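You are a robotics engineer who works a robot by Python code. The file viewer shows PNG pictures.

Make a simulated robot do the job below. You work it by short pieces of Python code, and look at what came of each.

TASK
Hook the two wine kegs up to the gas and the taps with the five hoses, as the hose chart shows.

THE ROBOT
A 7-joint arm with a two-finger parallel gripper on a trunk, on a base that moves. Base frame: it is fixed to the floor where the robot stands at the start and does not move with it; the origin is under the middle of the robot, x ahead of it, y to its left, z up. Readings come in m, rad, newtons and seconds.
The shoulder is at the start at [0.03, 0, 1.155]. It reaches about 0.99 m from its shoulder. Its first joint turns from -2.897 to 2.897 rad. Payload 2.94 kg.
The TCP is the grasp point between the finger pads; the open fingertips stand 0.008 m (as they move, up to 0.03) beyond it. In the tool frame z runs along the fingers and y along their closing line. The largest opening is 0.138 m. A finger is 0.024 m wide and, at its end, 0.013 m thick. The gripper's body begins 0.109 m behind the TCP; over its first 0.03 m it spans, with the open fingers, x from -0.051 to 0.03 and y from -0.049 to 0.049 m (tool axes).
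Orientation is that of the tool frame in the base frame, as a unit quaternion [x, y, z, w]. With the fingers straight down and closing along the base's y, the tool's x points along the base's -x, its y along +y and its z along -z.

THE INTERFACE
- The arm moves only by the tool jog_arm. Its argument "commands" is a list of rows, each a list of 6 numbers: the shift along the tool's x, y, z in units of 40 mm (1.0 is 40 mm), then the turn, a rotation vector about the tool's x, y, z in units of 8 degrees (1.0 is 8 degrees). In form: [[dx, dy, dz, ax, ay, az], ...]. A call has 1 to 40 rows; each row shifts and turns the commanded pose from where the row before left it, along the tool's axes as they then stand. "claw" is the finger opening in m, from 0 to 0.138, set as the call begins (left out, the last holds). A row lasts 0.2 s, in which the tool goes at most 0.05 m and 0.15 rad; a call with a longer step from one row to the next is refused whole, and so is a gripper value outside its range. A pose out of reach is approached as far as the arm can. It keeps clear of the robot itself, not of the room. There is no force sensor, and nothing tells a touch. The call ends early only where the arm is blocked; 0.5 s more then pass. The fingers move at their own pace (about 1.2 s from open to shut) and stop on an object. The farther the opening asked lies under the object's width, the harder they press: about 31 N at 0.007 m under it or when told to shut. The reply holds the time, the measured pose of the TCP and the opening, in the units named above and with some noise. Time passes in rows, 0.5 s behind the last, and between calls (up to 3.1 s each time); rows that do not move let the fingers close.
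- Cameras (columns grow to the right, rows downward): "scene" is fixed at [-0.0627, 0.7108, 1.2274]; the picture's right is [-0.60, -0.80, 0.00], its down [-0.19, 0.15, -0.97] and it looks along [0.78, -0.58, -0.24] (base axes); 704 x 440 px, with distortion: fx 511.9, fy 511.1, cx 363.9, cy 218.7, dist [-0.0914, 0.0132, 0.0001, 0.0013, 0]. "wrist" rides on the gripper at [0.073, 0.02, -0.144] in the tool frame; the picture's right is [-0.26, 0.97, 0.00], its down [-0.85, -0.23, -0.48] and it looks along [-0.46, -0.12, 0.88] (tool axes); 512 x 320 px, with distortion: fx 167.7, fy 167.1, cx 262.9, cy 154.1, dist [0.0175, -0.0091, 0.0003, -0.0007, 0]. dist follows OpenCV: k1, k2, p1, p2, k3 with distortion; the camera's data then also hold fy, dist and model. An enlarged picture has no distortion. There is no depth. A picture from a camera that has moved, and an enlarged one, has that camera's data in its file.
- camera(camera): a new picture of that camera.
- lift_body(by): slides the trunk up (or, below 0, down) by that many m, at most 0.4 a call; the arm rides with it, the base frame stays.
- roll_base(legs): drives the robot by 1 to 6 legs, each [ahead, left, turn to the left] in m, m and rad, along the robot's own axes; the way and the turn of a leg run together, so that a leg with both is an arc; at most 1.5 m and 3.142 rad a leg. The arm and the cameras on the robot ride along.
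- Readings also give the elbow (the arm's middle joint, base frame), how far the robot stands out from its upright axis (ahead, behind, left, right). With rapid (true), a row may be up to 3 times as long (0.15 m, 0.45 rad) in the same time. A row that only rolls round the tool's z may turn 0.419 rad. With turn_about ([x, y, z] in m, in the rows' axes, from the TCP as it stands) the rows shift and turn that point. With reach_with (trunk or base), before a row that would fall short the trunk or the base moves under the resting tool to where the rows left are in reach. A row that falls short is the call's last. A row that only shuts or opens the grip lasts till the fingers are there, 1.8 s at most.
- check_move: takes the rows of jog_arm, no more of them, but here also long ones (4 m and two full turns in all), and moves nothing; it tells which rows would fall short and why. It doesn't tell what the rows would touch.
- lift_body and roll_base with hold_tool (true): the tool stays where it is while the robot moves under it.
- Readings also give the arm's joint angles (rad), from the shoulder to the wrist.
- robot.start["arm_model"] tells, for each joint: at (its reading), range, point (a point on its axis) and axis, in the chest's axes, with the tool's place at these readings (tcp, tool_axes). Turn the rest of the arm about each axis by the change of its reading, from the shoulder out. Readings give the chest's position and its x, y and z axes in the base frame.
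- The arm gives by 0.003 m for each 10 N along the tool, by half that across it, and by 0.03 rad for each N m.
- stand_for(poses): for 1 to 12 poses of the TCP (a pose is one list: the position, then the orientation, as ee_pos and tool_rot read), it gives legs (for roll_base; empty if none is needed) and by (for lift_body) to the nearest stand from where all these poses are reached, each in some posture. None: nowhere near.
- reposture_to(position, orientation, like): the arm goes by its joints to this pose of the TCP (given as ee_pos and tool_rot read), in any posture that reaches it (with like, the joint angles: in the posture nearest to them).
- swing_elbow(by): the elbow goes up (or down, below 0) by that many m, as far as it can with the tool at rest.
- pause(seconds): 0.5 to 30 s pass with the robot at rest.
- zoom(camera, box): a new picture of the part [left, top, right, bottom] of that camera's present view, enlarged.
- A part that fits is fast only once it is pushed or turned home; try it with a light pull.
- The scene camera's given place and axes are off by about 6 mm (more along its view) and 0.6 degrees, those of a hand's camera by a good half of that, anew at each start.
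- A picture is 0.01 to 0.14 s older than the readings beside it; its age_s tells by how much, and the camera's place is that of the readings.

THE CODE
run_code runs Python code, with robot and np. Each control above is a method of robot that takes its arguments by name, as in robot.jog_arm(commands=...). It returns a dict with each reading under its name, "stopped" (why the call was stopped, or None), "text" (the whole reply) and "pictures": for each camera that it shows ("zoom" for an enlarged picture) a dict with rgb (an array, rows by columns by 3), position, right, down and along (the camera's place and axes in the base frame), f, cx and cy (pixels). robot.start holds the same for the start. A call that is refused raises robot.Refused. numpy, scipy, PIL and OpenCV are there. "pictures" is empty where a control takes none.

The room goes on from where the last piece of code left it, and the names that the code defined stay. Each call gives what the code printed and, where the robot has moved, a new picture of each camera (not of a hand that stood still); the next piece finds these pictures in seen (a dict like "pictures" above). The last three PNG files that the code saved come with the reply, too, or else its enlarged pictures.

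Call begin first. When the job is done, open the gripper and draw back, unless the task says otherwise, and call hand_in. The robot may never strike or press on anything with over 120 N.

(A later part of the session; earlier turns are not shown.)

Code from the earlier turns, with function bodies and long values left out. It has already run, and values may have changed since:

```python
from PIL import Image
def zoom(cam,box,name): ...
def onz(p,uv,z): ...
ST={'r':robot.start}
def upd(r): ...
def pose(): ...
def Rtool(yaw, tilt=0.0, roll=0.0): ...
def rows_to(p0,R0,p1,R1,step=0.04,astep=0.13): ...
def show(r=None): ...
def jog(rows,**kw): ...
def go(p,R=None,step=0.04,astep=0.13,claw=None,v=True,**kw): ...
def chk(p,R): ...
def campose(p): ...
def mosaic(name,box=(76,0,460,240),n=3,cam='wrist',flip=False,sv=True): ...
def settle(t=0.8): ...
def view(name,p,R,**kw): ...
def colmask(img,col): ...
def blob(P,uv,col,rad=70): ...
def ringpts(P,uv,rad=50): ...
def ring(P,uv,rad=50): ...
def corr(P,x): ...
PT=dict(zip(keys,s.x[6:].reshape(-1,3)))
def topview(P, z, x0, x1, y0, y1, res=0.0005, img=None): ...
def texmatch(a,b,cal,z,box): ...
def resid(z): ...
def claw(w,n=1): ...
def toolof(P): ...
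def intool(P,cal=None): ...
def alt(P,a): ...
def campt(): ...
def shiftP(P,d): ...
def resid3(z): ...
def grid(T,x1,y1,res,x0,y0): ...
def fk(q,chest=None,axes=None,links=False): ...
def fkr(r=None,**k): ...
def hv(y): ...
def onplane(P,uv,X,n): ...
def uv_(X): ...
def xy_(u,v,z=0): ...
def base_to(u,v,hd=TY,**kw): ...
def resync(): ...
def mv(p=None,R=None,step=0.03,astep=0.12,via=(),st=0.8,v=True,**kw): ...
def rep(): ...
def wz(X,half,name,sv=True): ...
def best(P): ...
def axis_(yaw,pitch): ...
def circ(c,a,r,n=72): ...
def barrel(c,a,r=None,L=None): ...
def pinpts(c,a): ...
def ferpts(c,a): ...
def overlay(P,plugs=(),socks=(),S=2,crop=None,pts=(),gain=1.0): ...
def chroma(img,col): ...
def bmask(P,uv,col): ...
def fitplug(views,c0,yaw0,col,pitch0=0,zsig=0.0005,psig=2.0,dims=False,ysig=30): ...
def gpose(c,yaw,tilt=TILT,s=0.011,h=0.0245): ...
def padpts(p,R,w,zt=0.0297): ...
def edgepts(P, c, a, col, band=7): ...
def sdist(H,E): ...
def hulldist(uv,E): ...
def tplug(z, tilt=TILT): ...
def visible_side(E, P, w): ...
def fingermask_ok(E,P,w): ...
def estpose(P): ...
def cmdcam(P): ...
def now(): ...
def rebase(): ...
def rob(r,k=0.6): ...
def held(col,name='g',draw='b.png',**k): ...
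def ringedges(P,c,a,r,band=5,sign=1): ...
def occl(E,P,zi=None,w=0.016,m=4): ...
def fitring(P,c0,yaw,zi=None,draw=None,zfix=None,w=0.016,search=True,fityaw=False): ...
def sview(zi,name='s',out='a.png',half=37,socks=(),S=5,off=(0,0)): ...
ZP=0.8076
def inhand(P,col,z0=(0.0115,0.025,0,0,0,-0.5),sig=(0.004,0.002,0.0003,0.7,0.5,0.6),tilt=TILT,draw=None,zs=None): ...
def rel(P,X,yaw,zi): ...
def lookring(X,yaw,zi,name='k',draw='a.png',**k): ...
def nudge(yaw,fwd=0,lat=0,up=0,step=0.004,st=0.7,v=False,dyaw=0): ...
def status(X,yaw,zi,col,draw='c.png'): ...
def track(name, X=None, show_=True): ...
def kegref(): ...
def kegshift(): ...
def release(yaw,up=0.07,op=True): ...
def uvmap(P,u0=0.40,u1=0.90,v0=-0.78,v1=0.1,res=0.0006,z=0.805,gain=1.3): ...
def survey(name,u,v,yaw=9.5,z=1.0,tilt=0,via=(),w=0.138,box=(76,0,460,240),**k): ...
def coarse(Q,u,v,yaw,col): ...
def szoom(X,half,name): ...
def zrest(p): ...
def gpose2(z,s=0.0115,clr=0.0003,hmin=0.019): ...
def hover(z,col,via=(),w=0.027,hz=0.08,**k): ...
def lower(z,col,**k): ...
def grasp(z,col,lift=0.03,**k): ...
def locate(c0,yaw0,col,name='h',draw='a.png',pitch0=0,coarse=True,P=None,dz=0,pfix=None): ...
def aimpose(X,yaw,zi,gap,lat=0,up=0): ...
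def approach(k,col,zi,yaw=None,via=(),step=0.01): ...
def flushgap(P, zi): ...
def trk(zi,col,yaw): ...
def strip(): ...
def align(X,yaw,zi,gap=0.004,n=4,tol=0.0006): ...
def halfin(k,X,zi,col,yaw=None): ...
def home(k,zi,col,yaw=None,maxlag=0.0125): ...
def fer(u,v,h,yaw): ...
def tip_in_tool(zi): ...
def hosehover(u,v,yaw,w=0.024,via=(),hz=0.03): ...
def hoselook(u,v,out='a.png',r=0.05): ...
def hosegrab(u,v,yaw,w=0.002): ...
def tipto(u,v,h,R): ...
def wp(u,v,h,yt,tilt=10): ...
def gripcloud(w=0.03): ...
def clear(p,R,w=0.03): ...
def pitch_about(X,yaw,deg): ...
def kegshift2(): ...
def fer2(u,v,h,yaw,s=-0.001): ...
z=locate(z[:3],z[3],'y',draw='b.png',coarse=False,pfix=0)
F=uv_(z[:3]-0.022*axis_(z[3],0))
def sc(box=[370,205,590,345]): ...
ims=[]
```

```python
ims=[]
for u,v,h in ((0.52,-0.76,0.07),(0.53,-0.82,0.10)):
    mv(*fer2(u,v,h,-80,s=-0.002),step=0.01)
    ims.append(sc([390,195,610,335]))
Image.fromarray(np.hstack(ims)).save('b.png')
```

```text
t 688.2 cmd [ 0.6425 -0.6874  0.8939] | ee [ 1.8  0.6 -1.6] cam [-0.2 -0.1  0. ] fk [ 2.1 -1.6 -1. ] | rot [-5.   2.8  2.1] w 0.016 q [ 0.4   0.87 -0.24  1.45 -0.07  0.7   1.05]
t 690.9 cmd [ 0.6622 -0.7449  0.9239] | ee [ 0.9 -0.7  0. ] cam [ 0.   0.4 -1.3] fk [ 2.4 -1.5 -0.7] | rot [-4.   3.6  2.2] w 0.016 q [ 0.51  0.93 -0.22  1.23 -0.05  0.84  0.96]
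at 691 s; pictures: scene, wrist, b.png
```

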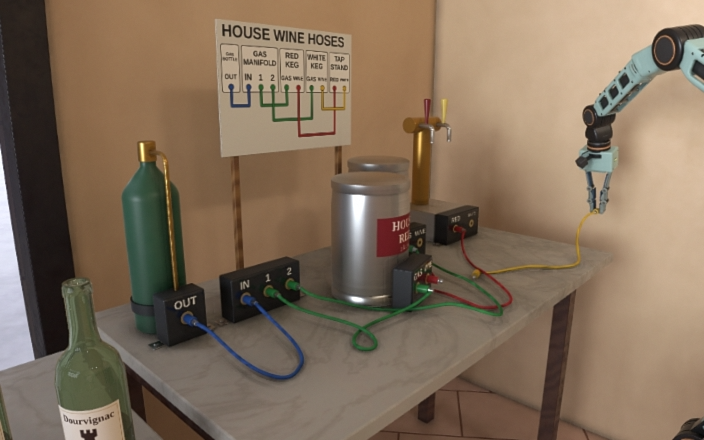

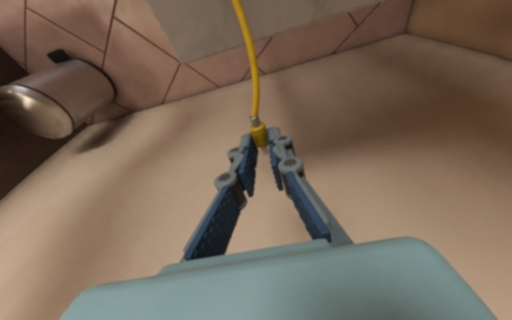

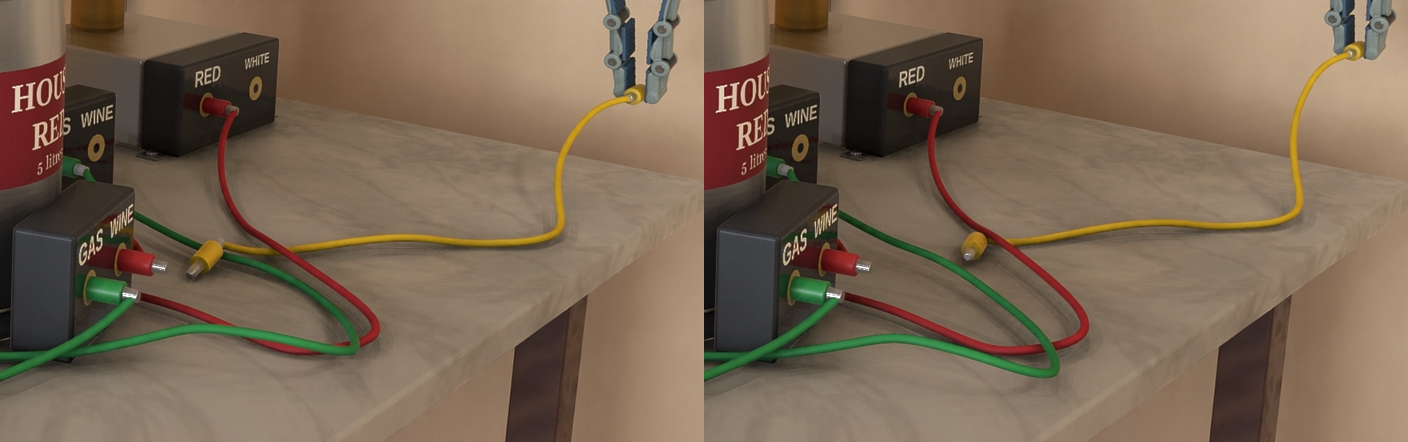

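```python
ims=[]
for u,v,h in ((0.53,-0.83,0.18),(0.53,-0.83,0.26)):
    mv(*fer2(u,v,h,-80,s=-0.002),step=0.012)
    ims.append(sc([390,165,640,321]))
Image.fromarray(np.hstack(ims)).save('b.png')
```

```text
t 693.4 cmd [ 0.6639 -0.7548  1.0039] | ee [ 2.2  0.7 -1.3] cam [-0.3  0.6 -1.7] fk [ 2.  -0.7 -1.2] | rot [-3.   3.   2.4] w 0.016 q [ 0.52  0.84 -0.23  1.14 -0.04  1.01  0.91]
t 696.1 cmd [ 0.6639 -0.7548  1.0839] | ee [ 2.9  0.2 -1. ] cam [ 1.2  0.8 -1.8] fk [ 3.9 -1.9 -0.2] | rot [-3.6  3.9  1.7] w 0.016 q [ 0.53  0.79 -0.24  1.   -0.04  1.19  0.88]
at 696 s; pictures: scene, wrist, b.png
```

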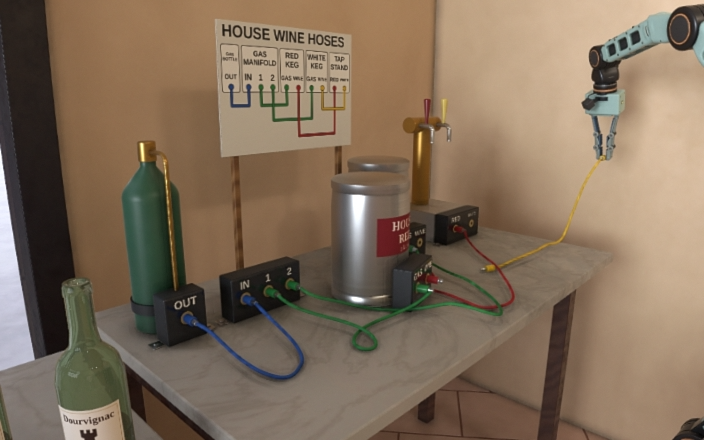

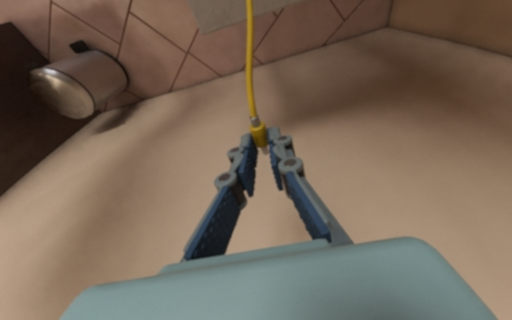

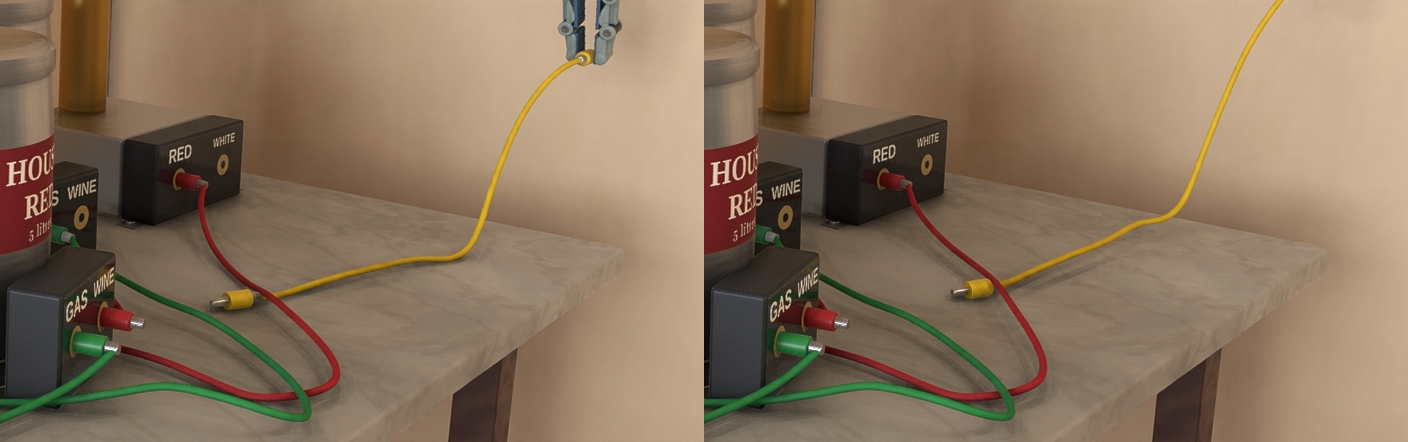

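```python
ims=[]
for u,v,h in ((0.53,-0.83,0.33),(0.52,-0.81,0.41)):
    mv(*fer2(u,v,h,-80,s=-0.002),step=0.012)
    ims.append(sc([390,165,640,321]))
Image.fromarray(np.hstack(ims)).save('b.png')
```

```text
t 698.5 cmd [ 0.6639 -0.7548  1.1539] | ee [ 3.5 -1.3 -0.6] cam [ 1.5  1.4 -1. ] fk [ 3.7 -1.1 -1. ] | rot [-4.9  3.6  1.9] w 0.016 q [ 0.55  0.78 -0.24  0.82 -0.04  1.38  0.86]
t 701.2 cmd [ 0.6507 -0.7367  1.2339] | ee [ 3.6  0.3 -1.3] cam [ 2.7  0.9 -2. ] fk [ 4.3 -1.6 -0.7] | rot [-4.7  5.5  1.3] w 0.016 q [ 0.55  0.76 -0.24  0.63 -0.04  1.6   0.84]
at 701 s; pictures: scene, wrist, b.png
```

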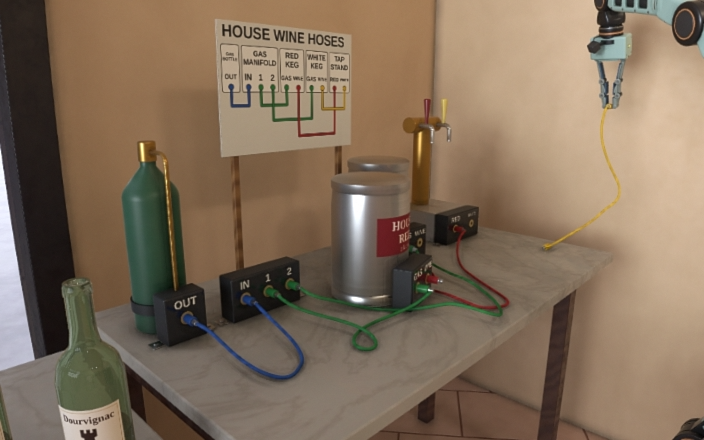

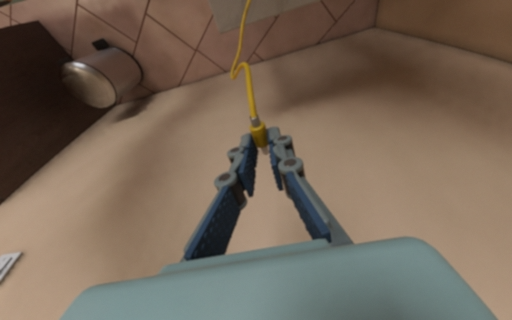

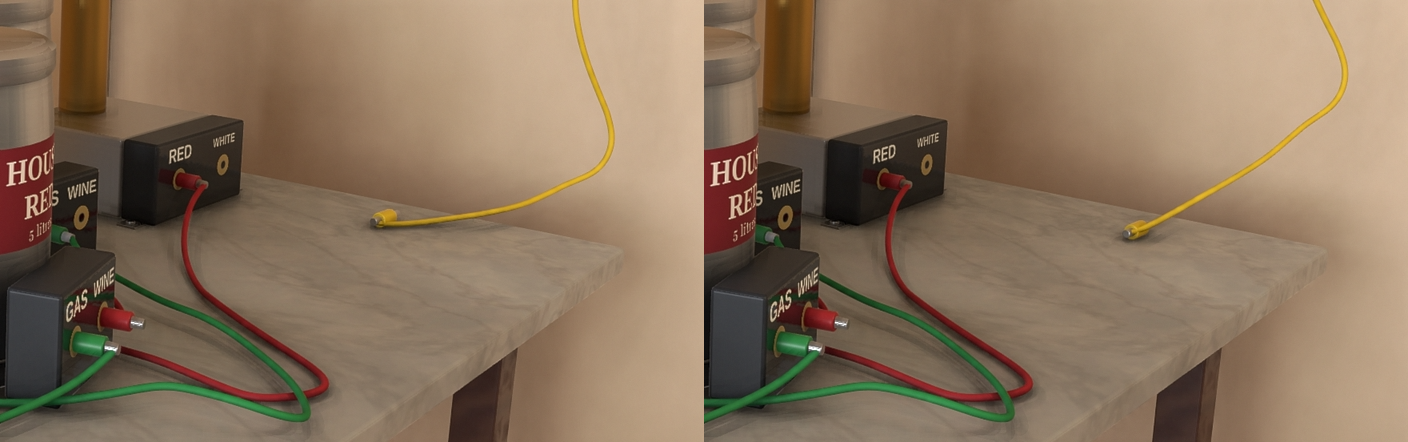

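```python
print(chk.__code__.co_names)
for (u,v,zz,yaw,t) in ((0.55,-0.68,1.37,-45,45),(0.62,-0.66,1.37,-30,50),(0.70,-0.66,1.37,-20,55),(0.70,-0.66,1.30,-20,55)):
    print((u,v,zz,yaw,t)); print(chk(xy_(u,v,zz),Rtool(yaw,t)))
```

```text
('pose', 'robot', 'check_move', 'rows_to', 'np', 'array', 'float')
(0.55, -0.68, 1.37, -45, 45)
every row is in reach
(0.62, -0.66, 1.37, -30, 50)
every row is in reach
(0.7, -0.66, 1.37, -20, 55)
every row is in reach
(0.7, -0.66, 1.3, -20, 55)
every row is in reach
at 701 s; pictures: scene, wrist
```

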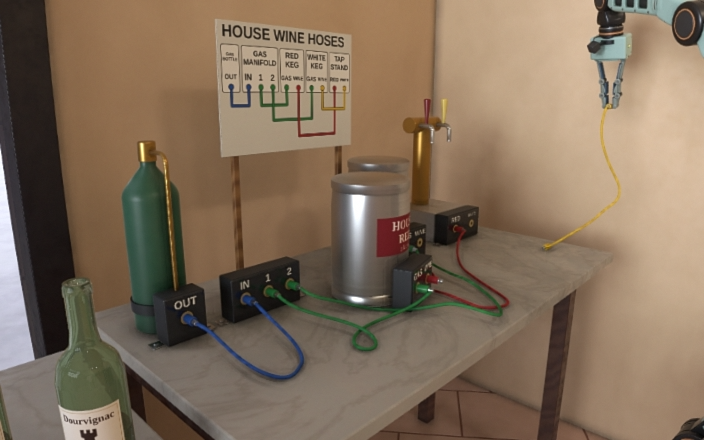

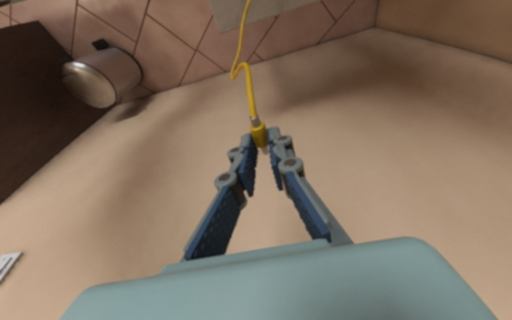

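```python
mv(xy_(0.62,-0.66,1.37),Rtool(-35,45),via=[(xy_(0.56,-0.74,1.33),Rtool(-60,35))],step=0.015,astep=0.06,st=2.0)
Image.fromarray(sc([400,90,680,290])).save('b.png')
```

```text
t 707.1 cmd [ 0.7204 -0.5486  1.37  ] | ee [ 4.1 -0.3 -1.7] cam [ 1.4  1.1 -1.5] fk [ 4.2 -1.1 -0.9] | rot [ 1.7  3.4 -0.5] w 0.016 q [ 0.16  0.26 -0.13  1.22 -0.37  0.99  0.59]
at 707 s; pictures: scene, wrist, b.png
```

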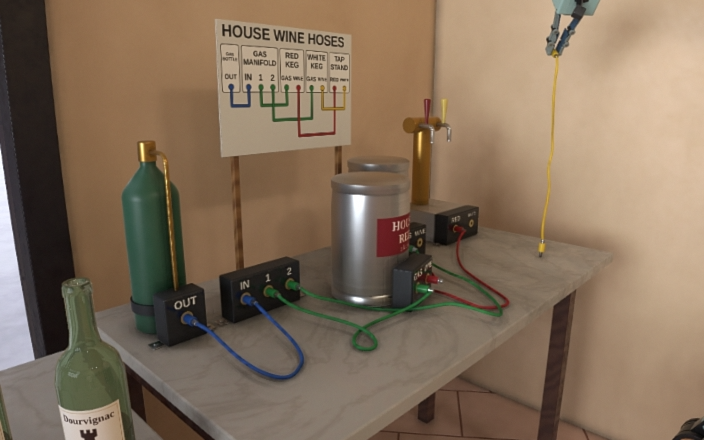

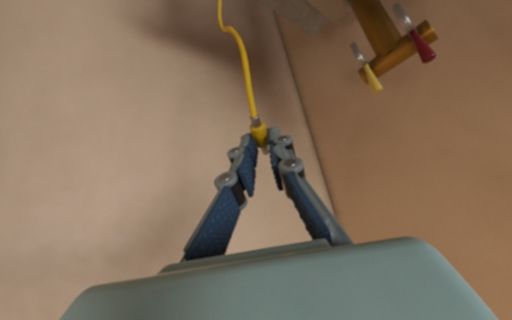

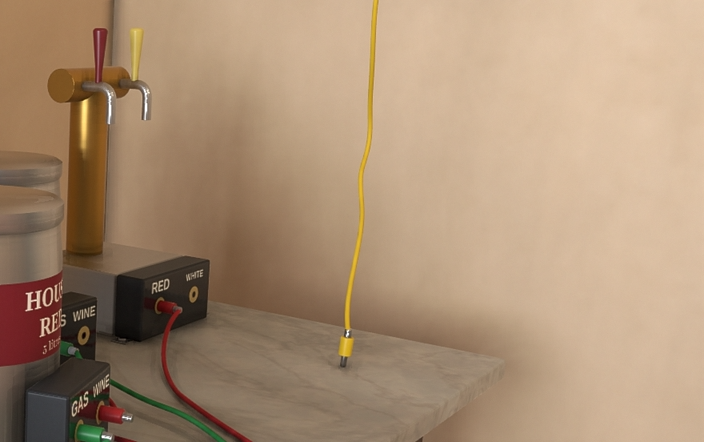

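```python
S=seen['scene']
for zz in (0.7996,0.805,0.81): print(uv_(onz(S,(540.2,257.5),zz)))
mv(xy_(0.62,-0.66,1.39),Rtool(-35,45),step=0.01,st=0.5)
mv(xy_(0.70,-0.665,1.39),Rtool(-10,45),step=0.008,astep=0.04,st=3.0)
Image.fromarray(sc([430,190,610,300])).save('b.png')
```

```text
[ 0.6018 -0.5408  0.7996]
[ 0.5949 -0.525   0.805 ]
[ 0.5885 -0.5104  0.81  ]
t 711.2 cmd [ 0.7204 -0.5486  1.39  ] | ee [ 4.   1.7 -1.6] cam [ 0.6 -0.1  0. ] fk [ 3.9 -0.8 -1.2] | rot [ 4.5  2.7 -1.2] w 0.016 q [ 0.17  0.27 -0.13  1.14 -0.36  1.05  0.56]
t 716.8 cmd [ 0.8002 -0.5403  1.39  ] | ee [ 3.2 -0.1 -2.4] cam [ 2.8  0.8 -1.4] fk [ 4.5 -1.1 -0.8] | rot [1.3 2.5 5.4] w 0.016 q [ 0.41  0.48  0.06  0.82  0.    1.06 -0.04]
at 717 s; pictures: scene, wrist, b.png
```

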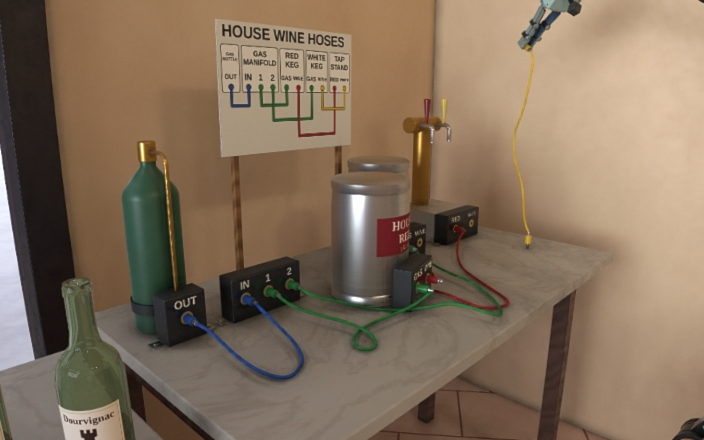

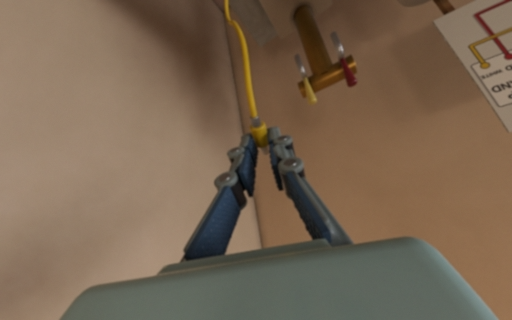

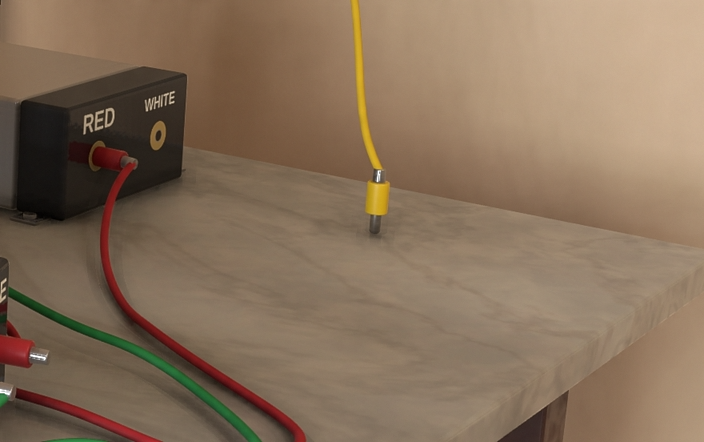

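```python
S=seen['scene']
for px in ((525.6,251),(458,261.6),(481,284.6),(506.7,302.5)): print(uv_(onz(S,px,0.802)))
mv(xy_(0.73,-0.675,1.395),Rtool(-10,45),step=0.006,st=1.5)
ims=[sc([430,170,630,320])]
mv(xy_(0.64,-0.675,1.33),Rtool(-5,40),step=0.01,st=0.6)
ims.append(sc([430,170,630,320]))
mv(xy_(0.52,-0.66,1.22),Rtool(0,30),step=0.012,st=0.6)
ims.append(sc([430,170,630,320]))
Image.fromarray(np.hstack(ims)).save('b.png')
```

```text
[ 0.6539 -0.5601  0.802 ]
[ 0.74   -0.3562  0.802 ]
[ 0.6112 -0.2556  0.802 ]
[ 0.518  -0.2032  0.802 ]
t 719.9 cmd [ 0.8314 -0.5453  1.395 ] | ee [ 5.1 -0.3 -1.6] cam [ 2.5  0.9 -2.3] fk [ 5.  -1.6 -2.2] | rot [1.9 3.6 5.2] w 0.016 q [ 0.39  0.68  0.05  0.48 -0.01  1.2  -0.04]
t 723.3 cmd [ 0.7426 -0.5601  1.33  ] | ee [ 3.8  1.1 -2.2] cam [ 3.5  0.4 -0.8] fk [ 4.5 -1.  -2.5] | rot [-1.2  4.  -2.4] w 0.016 q [ 0.55  0.33  0.11  1.19  0.12  0.95 -0.24]
t 727.3 cmd [ 0.6218 -0.5651  1.22  ] | ee [ 2.1  0.8 -0.5] cam [ 2.1 -0.4 -1.1] fk [ 3.9 -1.9 -0.4] | rot [ 1.   4.9 -3.4] w 0.016 q [ 0.67  0.12  0.1   1.7   0.25  0.86 -0.53]
at 727 s; pictures: scene, wrist
```

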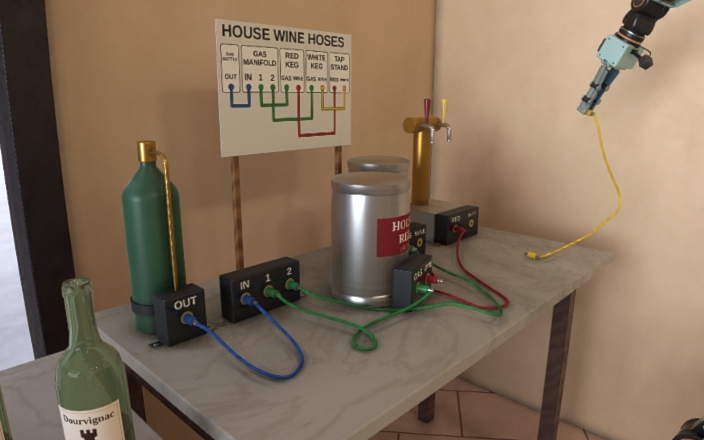

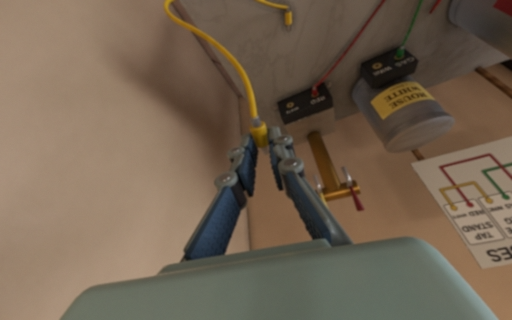

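```python
S=seen['scene']; print(uv_(onz(S,(532,256),ZP)))
mv(*fer2(0.58,-0.69,0.27,0,s=-0.002),step=0.012,st=0.6)
ims=[sc([450,170,650,320])]
mv(*fer2(0.66,-0.69,0.14,0,s=-0.002),step=0.012,st=0.6)
ims.append(sc([450,170,650,320]))
Image.fromarray(np.hstack(ims)).save('b.png')
```

```text
[ 0.6133 -0.5145  0.8076]
t 731.2 cmd [ 0.7099 -0.5848  1.0939] | ee [ 2.  -0.1 -1. ] cam [ 0.9 -0.   0.1] fk [ 3.  -0.6  0.3] | rot [ 2.6  3.1 -0.7] w 0.016 q [ 0.57  0.6   0.1   1.29  0.04  1.01 -0.34]
t 734.8 cmd [ 0.7888 -0.5716  0.9639] | ee [ 3.2  1.  -0.8] cam [ 1.  -0.1 -0.5] fk [ 3.5 -1.1 -0.1] | rot [ 2.8  0.1 -0.6] w 0.016 q [ 0.48  0.95  0.08  1.04  0.01  0.91 -0.29]
at 735 s; pictures: scene, wrist, b.png
```

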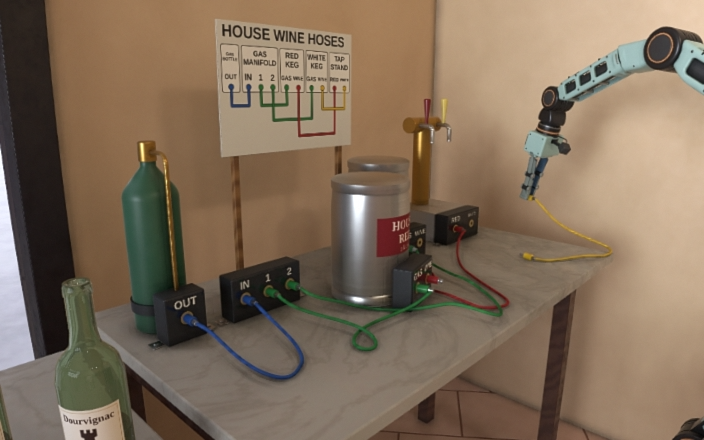

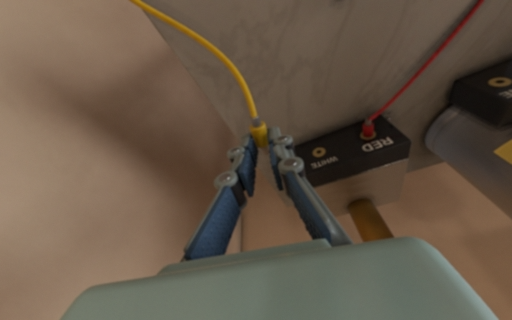

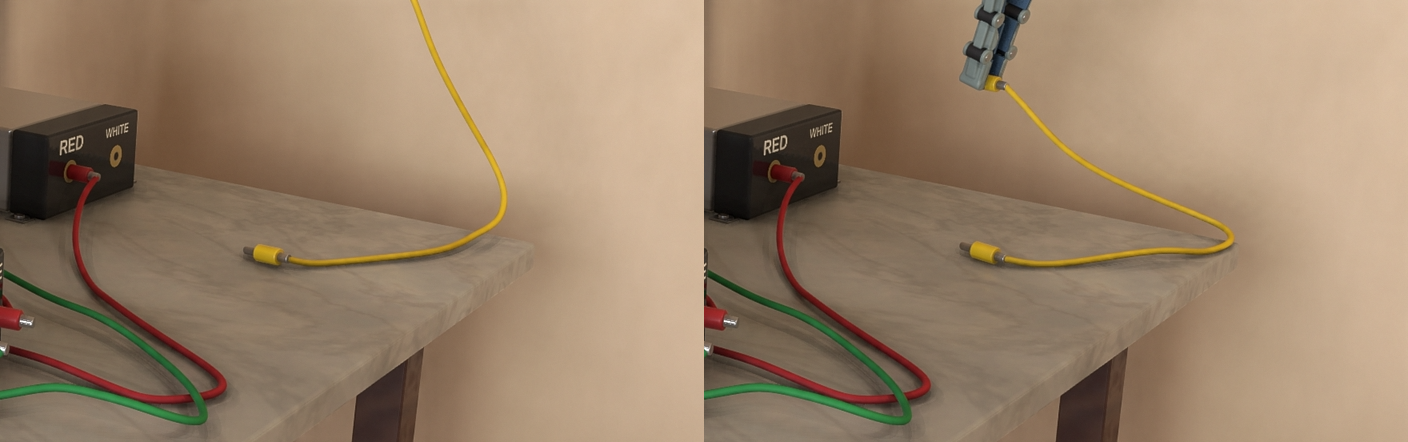

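```python
mv(*fer2(0.735,-0.60,0.05,15,s=-0.002),step=0.012,st=0.6)
ims=[sc([430,190,630,320])]
mv(*fer2(0.725,-0.645,0.02,15,s=-0.002),step=0.01,st=0.6)
ims.append(sc([430,190,630,320]))
Image.fromarray(np.hstack(ims)).save('b.png')
```

```text
t 738.5 cmd [ 0.8471 -0.4642  0.8739] | ee [1.2 0.7 0. ] cam [ 1.6  1.  -0.4] fk [ 3.  -0.2  0.3] | rot [6.9 2.3 0. ] w 0.016 q [ 0.34  1.24  0.14  0.74 -0.03  0.94 -0.4 ]
t 740.8 cmd [ 0.8447 -0.5103  0.8439] | ee [ 2.3  0.5 -1.4] cam [2.2 1.1 0.5] fk [ 3.6 -1.  -0.4] | rot [ 5.7  2.7 -1.4] w 0.016 q [ 0.41  1.32  0.15  0.65 -0.02  0.94 -0.48]
at 741 s; pictures: scene, wrist, b.png
```

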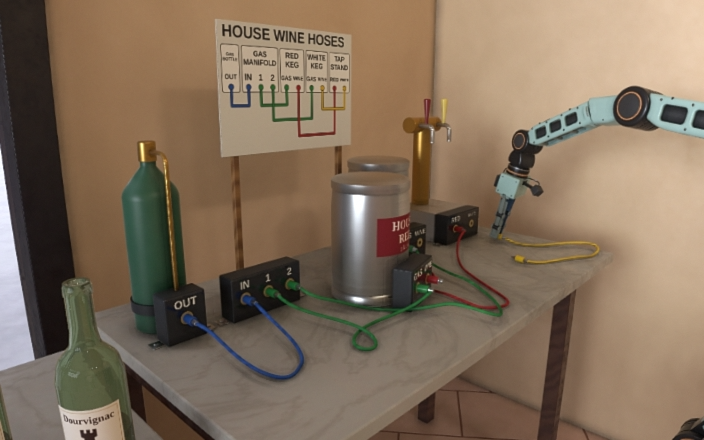

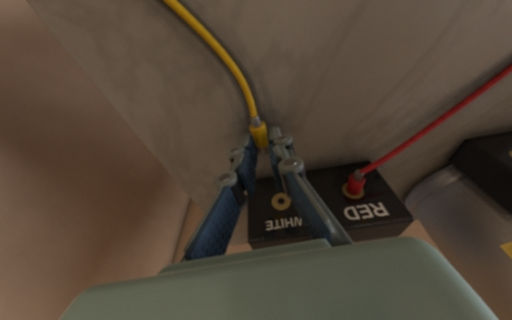

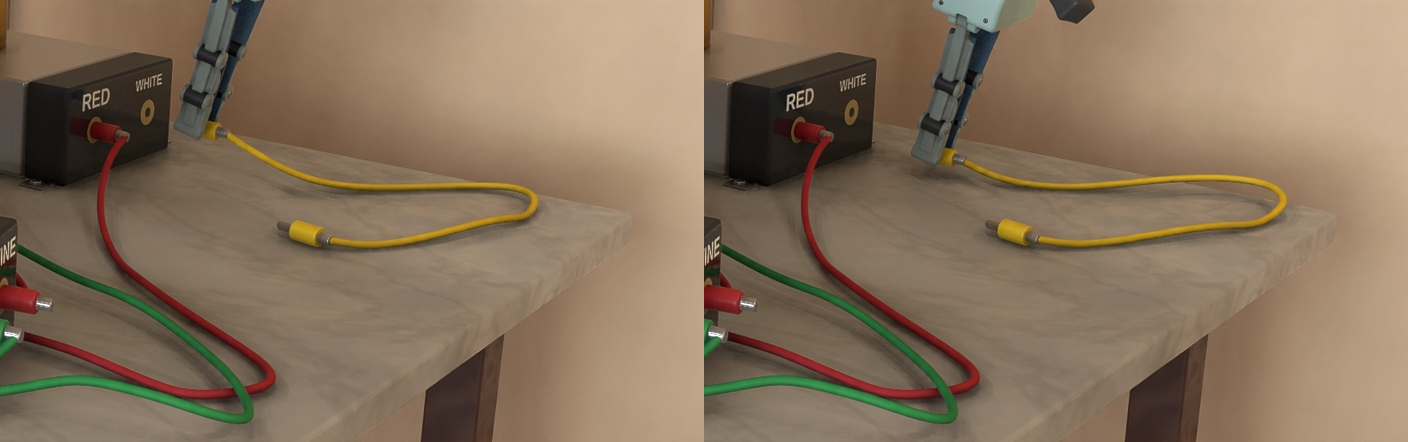

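```python
mv(*fer2(0.725,-0.645,0.05,15,s=-0.002),step=0.01,st=0.5)
base_to(0.115,-0.43,hold_tool=True)
rebase()
mv(*fer2(0.725,-0.645,0.02,15,s=-0.002),step=0.008,st=0.8)
zi=held('y',z0=(-0.002,0.0241,0,0,0,-0.5))
```

```text
t 742.4 cmd [ 0.8447 -0.5103  0.8739] | ee [ 1.7  1.3 -0.2] cam [ 2.3 -0.3 -1.1] fk [ 3.3 -1.5 -1.2] | rot [ 7.1  0.8 -1.7] w 0.016 q [ 0.41  1.27  0.15  0.67 -0.02  0.97 -0.47]
None [0.1833, -0.4056, 0.164] [ 0.1138 -0.4303  0.    ]
t 747.1 cmd [ 0.8447 -0.5103  0.8439] | ee [-0.8 -0.9 -1.2] cam [-0.5 -0.6 -0.5] fk [ 0.4  0.2 -1.3] | rot [ 0.9  4.4 -0.3] w 0.016 q [ 0.49  0.96  0.16  1.42 -0.01  0.54 -0.5 ]
in hand s,h,y mm [-4.49 23.22  0.53] pitch,yaw,bias [ 0.38 -0.24  0.05] n 127 med 0.22
at 747 s; pictures: scene, wrist, b.png
```

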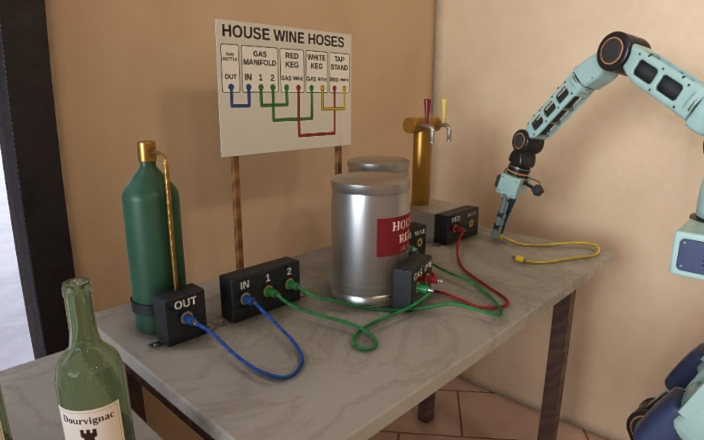

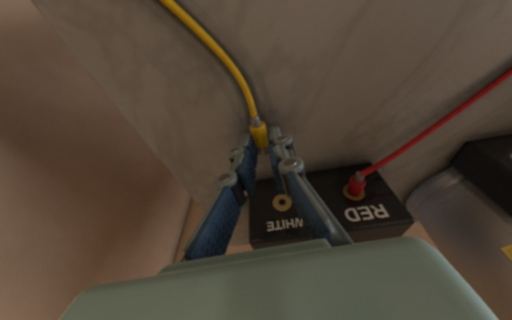

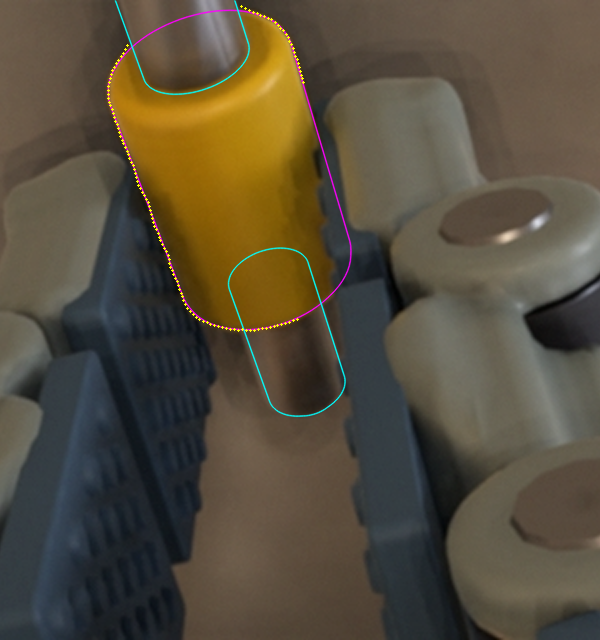

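```python
mv(*fer2(0.725,-0.645,0.0088,15,s=-0.002),step=0.004,st=0.6)
claw(0.026); settle(0.6)
p,R=now()
c=p+R.apply(tplug(zi)[0]); print(c,uv_(c))
mv(p+[0,0,0.007]-0.0155*axis_(15,0),R,step=0.005)
c[2]=ZP
z=locate(c,15,'y',draw='b.png',pfix=0)
```

```text
t 748.6 cmd [ 0.8447 -0.5103  0.8327] | ee [-0.2 -0.6 -0.5] cam [ 0.2 -0.6  0.3] fk [-0.3 -0.9 -1.2] | rot [0.2 4.6 1.5] w 0.016 q [ 0.49  0.98  0.16  1.41 -0.01  0.53 -0.5 ]
[ 0.8403 -0.5121  0.8086] [ 0.7443 -0.6438  0.8086]
t 751.9 cmd [ 0.8298 -0.5153  0.8388] | ee [-0.5  0.3 -0.7] cam [-0.6 -0.8 -1.2] fk [-0.3 -0.9 -1.4] | rot [-1.1 -0.3 -0.7] w 0.0258 q [ 0.51  0.94  0.16  1.49 -0.01  0.49 -0.51]
plug [ 0.8475 -0.5121  0.8076 33.4773  0.0005] uv [ 0.7514 -0.6449  0.8076] free pitch 0.0 bias -0.22 n 130 med 0.39
at 752 s; pictures: scene, wrist, b.png
```

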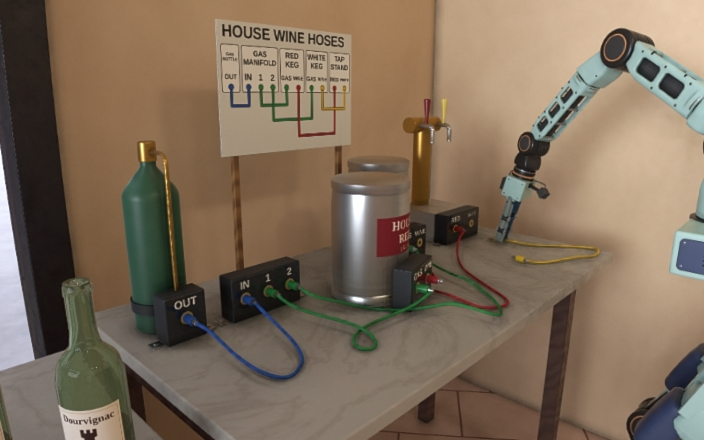

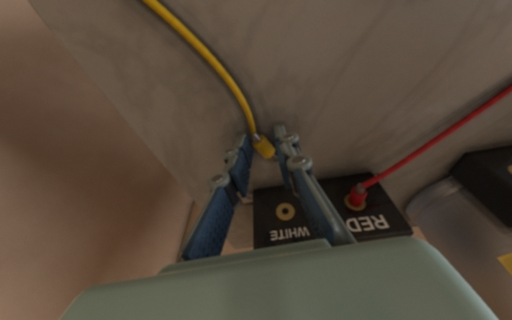

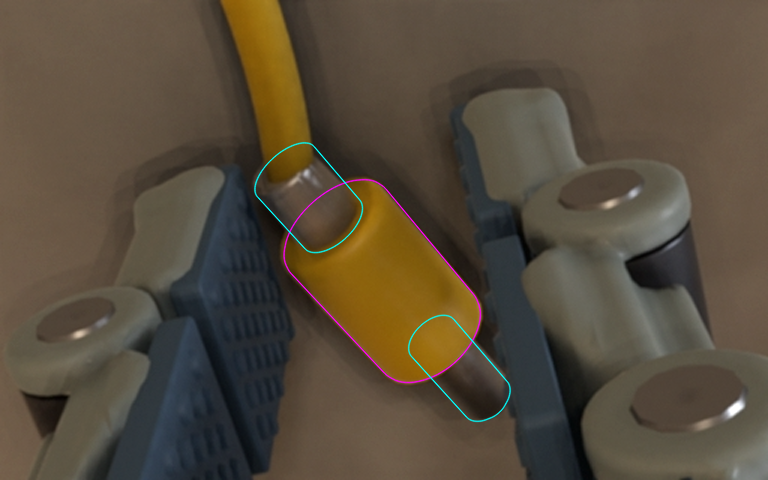

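```python
p,R,h=gpose2(z)
rebase()
mv(p+[0,0,0.007],R,step=0.004,astep=0.08)
z=locate(z[:3],z[3],'y',draw='b.png',pfix=0)
```

```text
t 754.1 cmd [ 0.8379 -0.5184  0.8387] | ee [-0.1  1.   0.4] cam [0.7 0.6 0.7] fk [ 0.6  0.7 -0.1] | rot [-1.3 -3.6 -2.4] w 0.0258 q [ 0.62  1.    0.3   1.38 -0.09  0.61 -0.83]
plug [ 0.8481 -0.5121  0.8076 34.0801  0.0008] uv [ 0.7519 -0.6451  0.8076] free pitch 0.0 bias 0.04 n 172 med 0.40
at 754 s; pictures: scene, wrist, b.png
```

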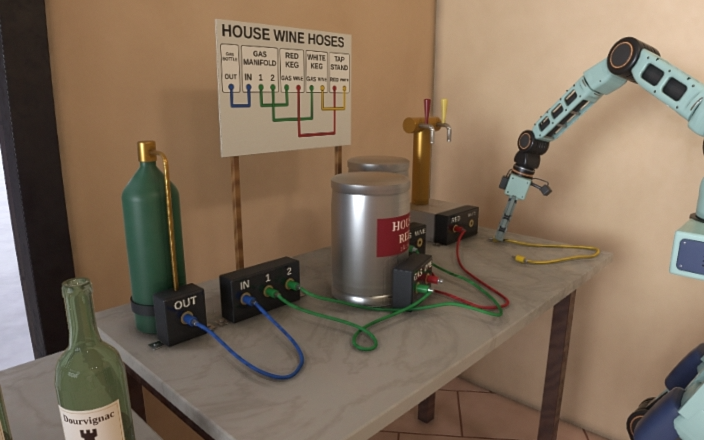

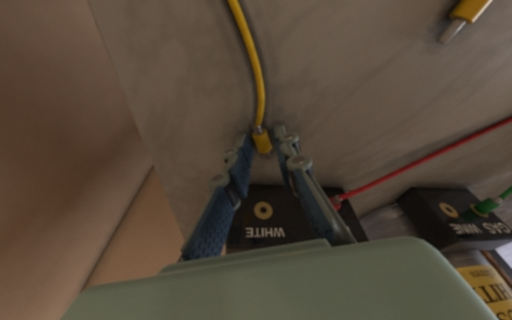

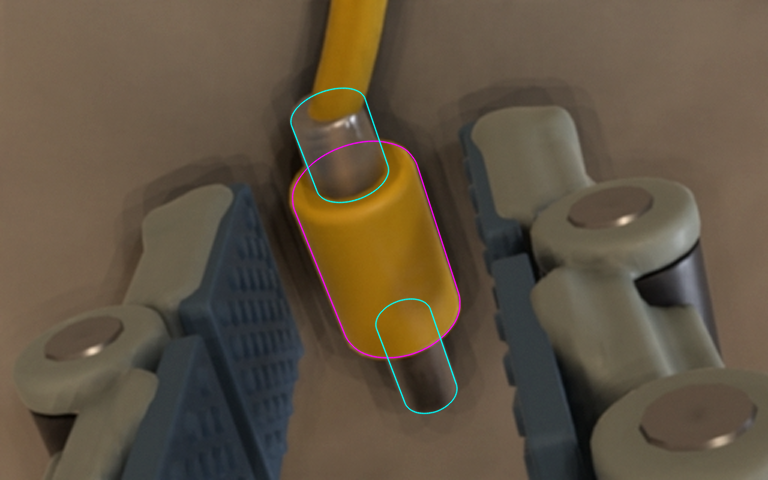

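```python
zi=grasp(z,'y'); print(zi)
rebase()
zi,X=approach('TW','y',zi,via=[fer(0.735,-0.645,0.046,9.5)])
print(X,uv_(X),uv_(PT['TW']))
```

```text
t 755.5 cmd [ 0.8386 -0.5186  0.8317] | ee [-0.2 -0.1  0.7] cam [0.1 1.5 0.9] fk [0.1 0.1 0.5] | rot [ 1.  -2.4  1.5] w 0.0258 q [ 0.62  1.02  0.3   1.37 -0.09  0.61 -0.84]
expected s,h,y [11.2 24.8 -0.3]
width 0.0161
t 758.6 cmd [ 0.8386 -0.5186  0.8617] | ee [-2.  -0.2 -0. ] cam [-1.1 -0.1 -0.5] fk [-1.  -0.  -0.9] | rot [1.1 2.4 1.8] w 0.0161 q [ 0.63  0.97  0.31  1.38 -0.09  0.66 -0.84]
in hand s,h,y mm [10.63 23.52  0.37] pitch,yaw,bias [ 0.22  0.43 -0.17] n 86 med 0.42
[ 0.0106  0.0235  0.0004  0.2209  0.4317 -0.1736]
t 761.7 cmd [ 0.8587 -0.4851  0.8705] | ee [0.6 0.2 0.9] cam [0.1 0.1 1.2] fk [1.4 0.1 0.7] | rot [-2.3 -5.2  0.2] w 0.0161 q [ 0.4   0.92  0.11  1.4  -0.    0.57 -0.34]
in hand s,h,y mm [10.43 23.15  0.38] pitch,yaw,bias [ 0.63 -0.4  -0.12] n 88 med 0.64
ring [ 0.9264 -0.4853  0.8468] uv [ 0.8336 -0.6315  0.8468] bias -0.06 yaw 10.4 n 68 120 med 0.22
   gap 27.9 lat 11.4 up 1.8 mm; yaw 0.0 pitch 0.8
ring [ 0.9275 -0.4853  0.846 ] uv [ 0.8347 -0.6317  0.846 ] bias -0.09 yaw 9.5 n 68 120 med 0.32
   gap 28.9 lat 11.6 up 2.6 mm; yaw 0.0 pitch 0.8
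[ 0.9275 -0.4853  0.846 ] [ 0.8347 -0.6317  0.846 ] [ 0.835  -0.6321  0.8471]
at 762 s; pictures: scene, wrist, c.png, b.png, a.png
```

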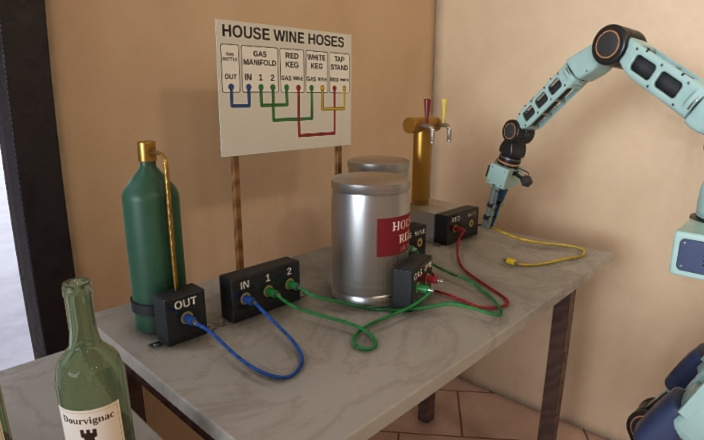

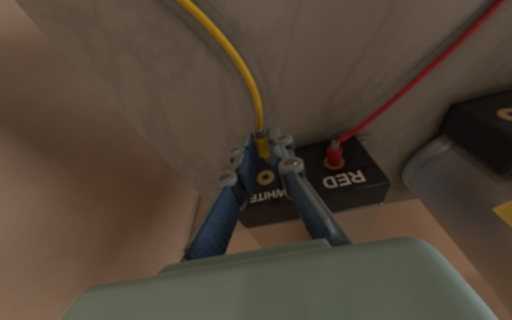

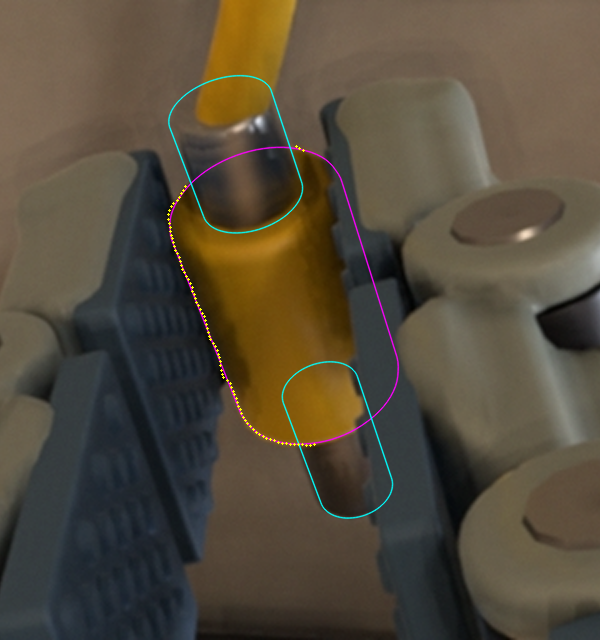

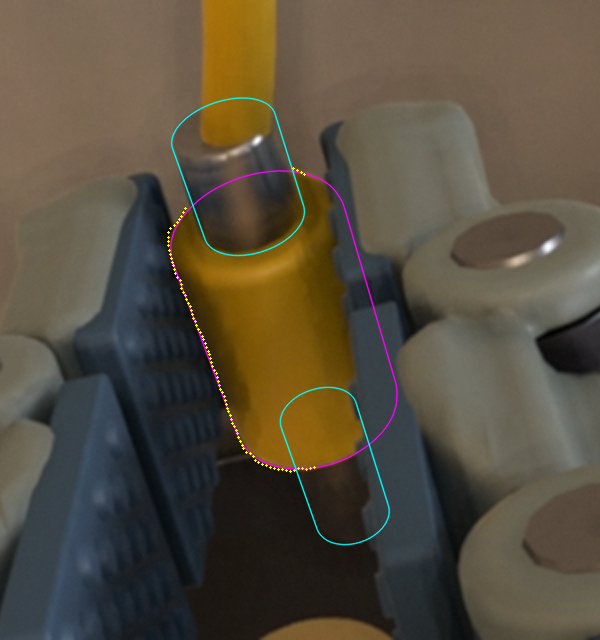

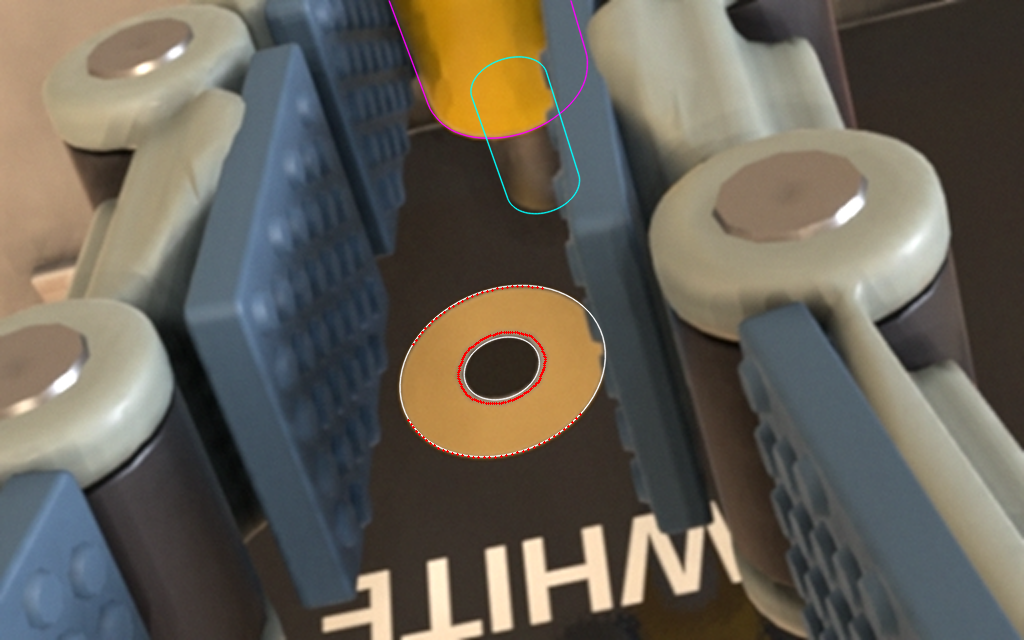

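```python
halfin('TW',X,zi,'y')
```

```text
align gap,lat,up [ 7.3  0.3 -1.2] ring [ 0.8356 -0.6324  0.8466]
align gap,lat,up [5.5 0.1 1. ] ring [ 0.8367 -0.6317  0.8458]
align gap,lat,up [ 3.8 -0.1 -0.4] ring [ 0.8364 -0.6324  0.8452]
gap 10.5 (17) slip -0.3 lag fwd 1.2 lat 1.0 up 0.7 rot [-0.01  0.15 -0.01] w 0.0161
at 769 s; pictures: scene, wrist, c.png, b.png
```

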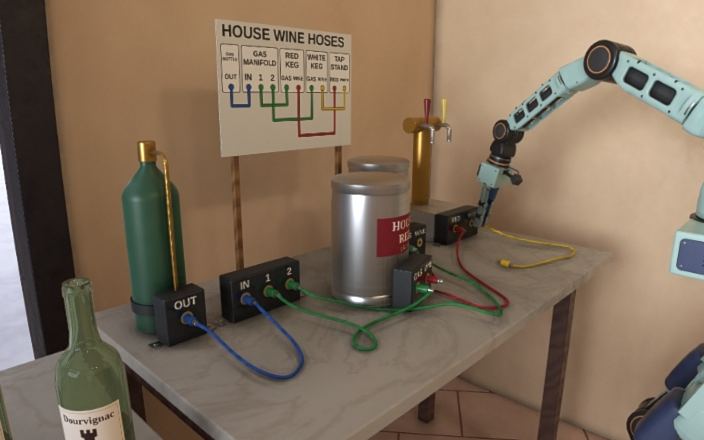

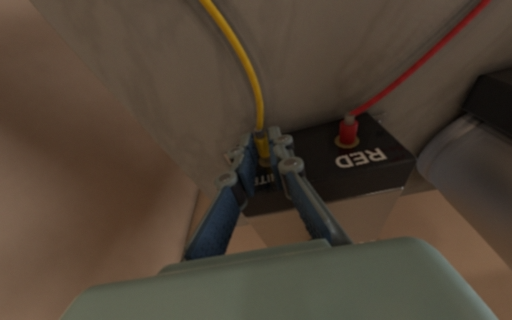

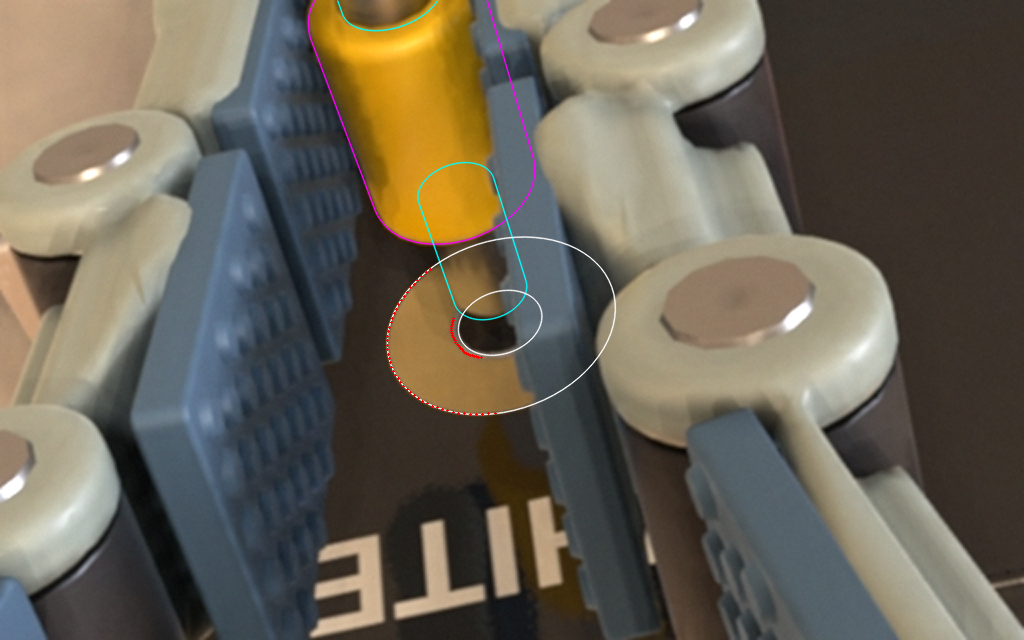

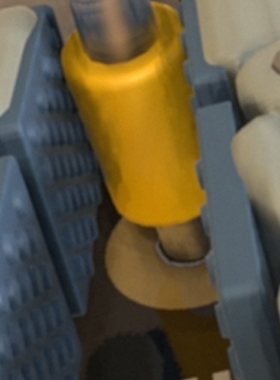

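```python
ok=home('TW',zi,'y'); print(ok)
```

```text
gap 10.4 (15) slip -0.4 lag fwd 1.2 lat 1.0 up 0.7 rot [-0.01  0.15 -0.01] w 0.0161
gap 5.4 (11) slip -0.4 lag fwd 3.8 lat 1.4 up 0.7 rot [ 0.02  0.41 -0.02] w 0.0161
gap 4.4 (13) slip -0.4 lag fwd 5.4 lat 0.9 up 0.0 rot [-0.15  0.63 -0.08] w 0.0161
gap 1.3 (12) slip -0.6 lag fwd 5.4 lat 1.8 up 0.9 rot [-0.04  0.66  0.08] w 0.0161
gap -0.1 (11) slip -0.8 lag fwd 6.3 lat 0.8 up 0.9 rot [-0.04  0.64 -0.01] w 0.0161
gap -0.1 (11) slip -0.8 lag fwd 7.1 lat 1.2 up 0.3 rot [-0.09  0.75 -0.12] w 0.0161
gap 0.2 (11) slip -0.8 lag fwd -2.0 lat -0.1 up 1.5 rot [ 0.1  -0.25  0.05] w 0.0161
gap 0.0 (12) slip -0.8 lag fwd 1.0 lat 0.6 up 0.6 rot [-0.05  0.22 -0.08] w 0.0161
HOME
True
at 777 s; pictures: scene, wrist, b.png
```

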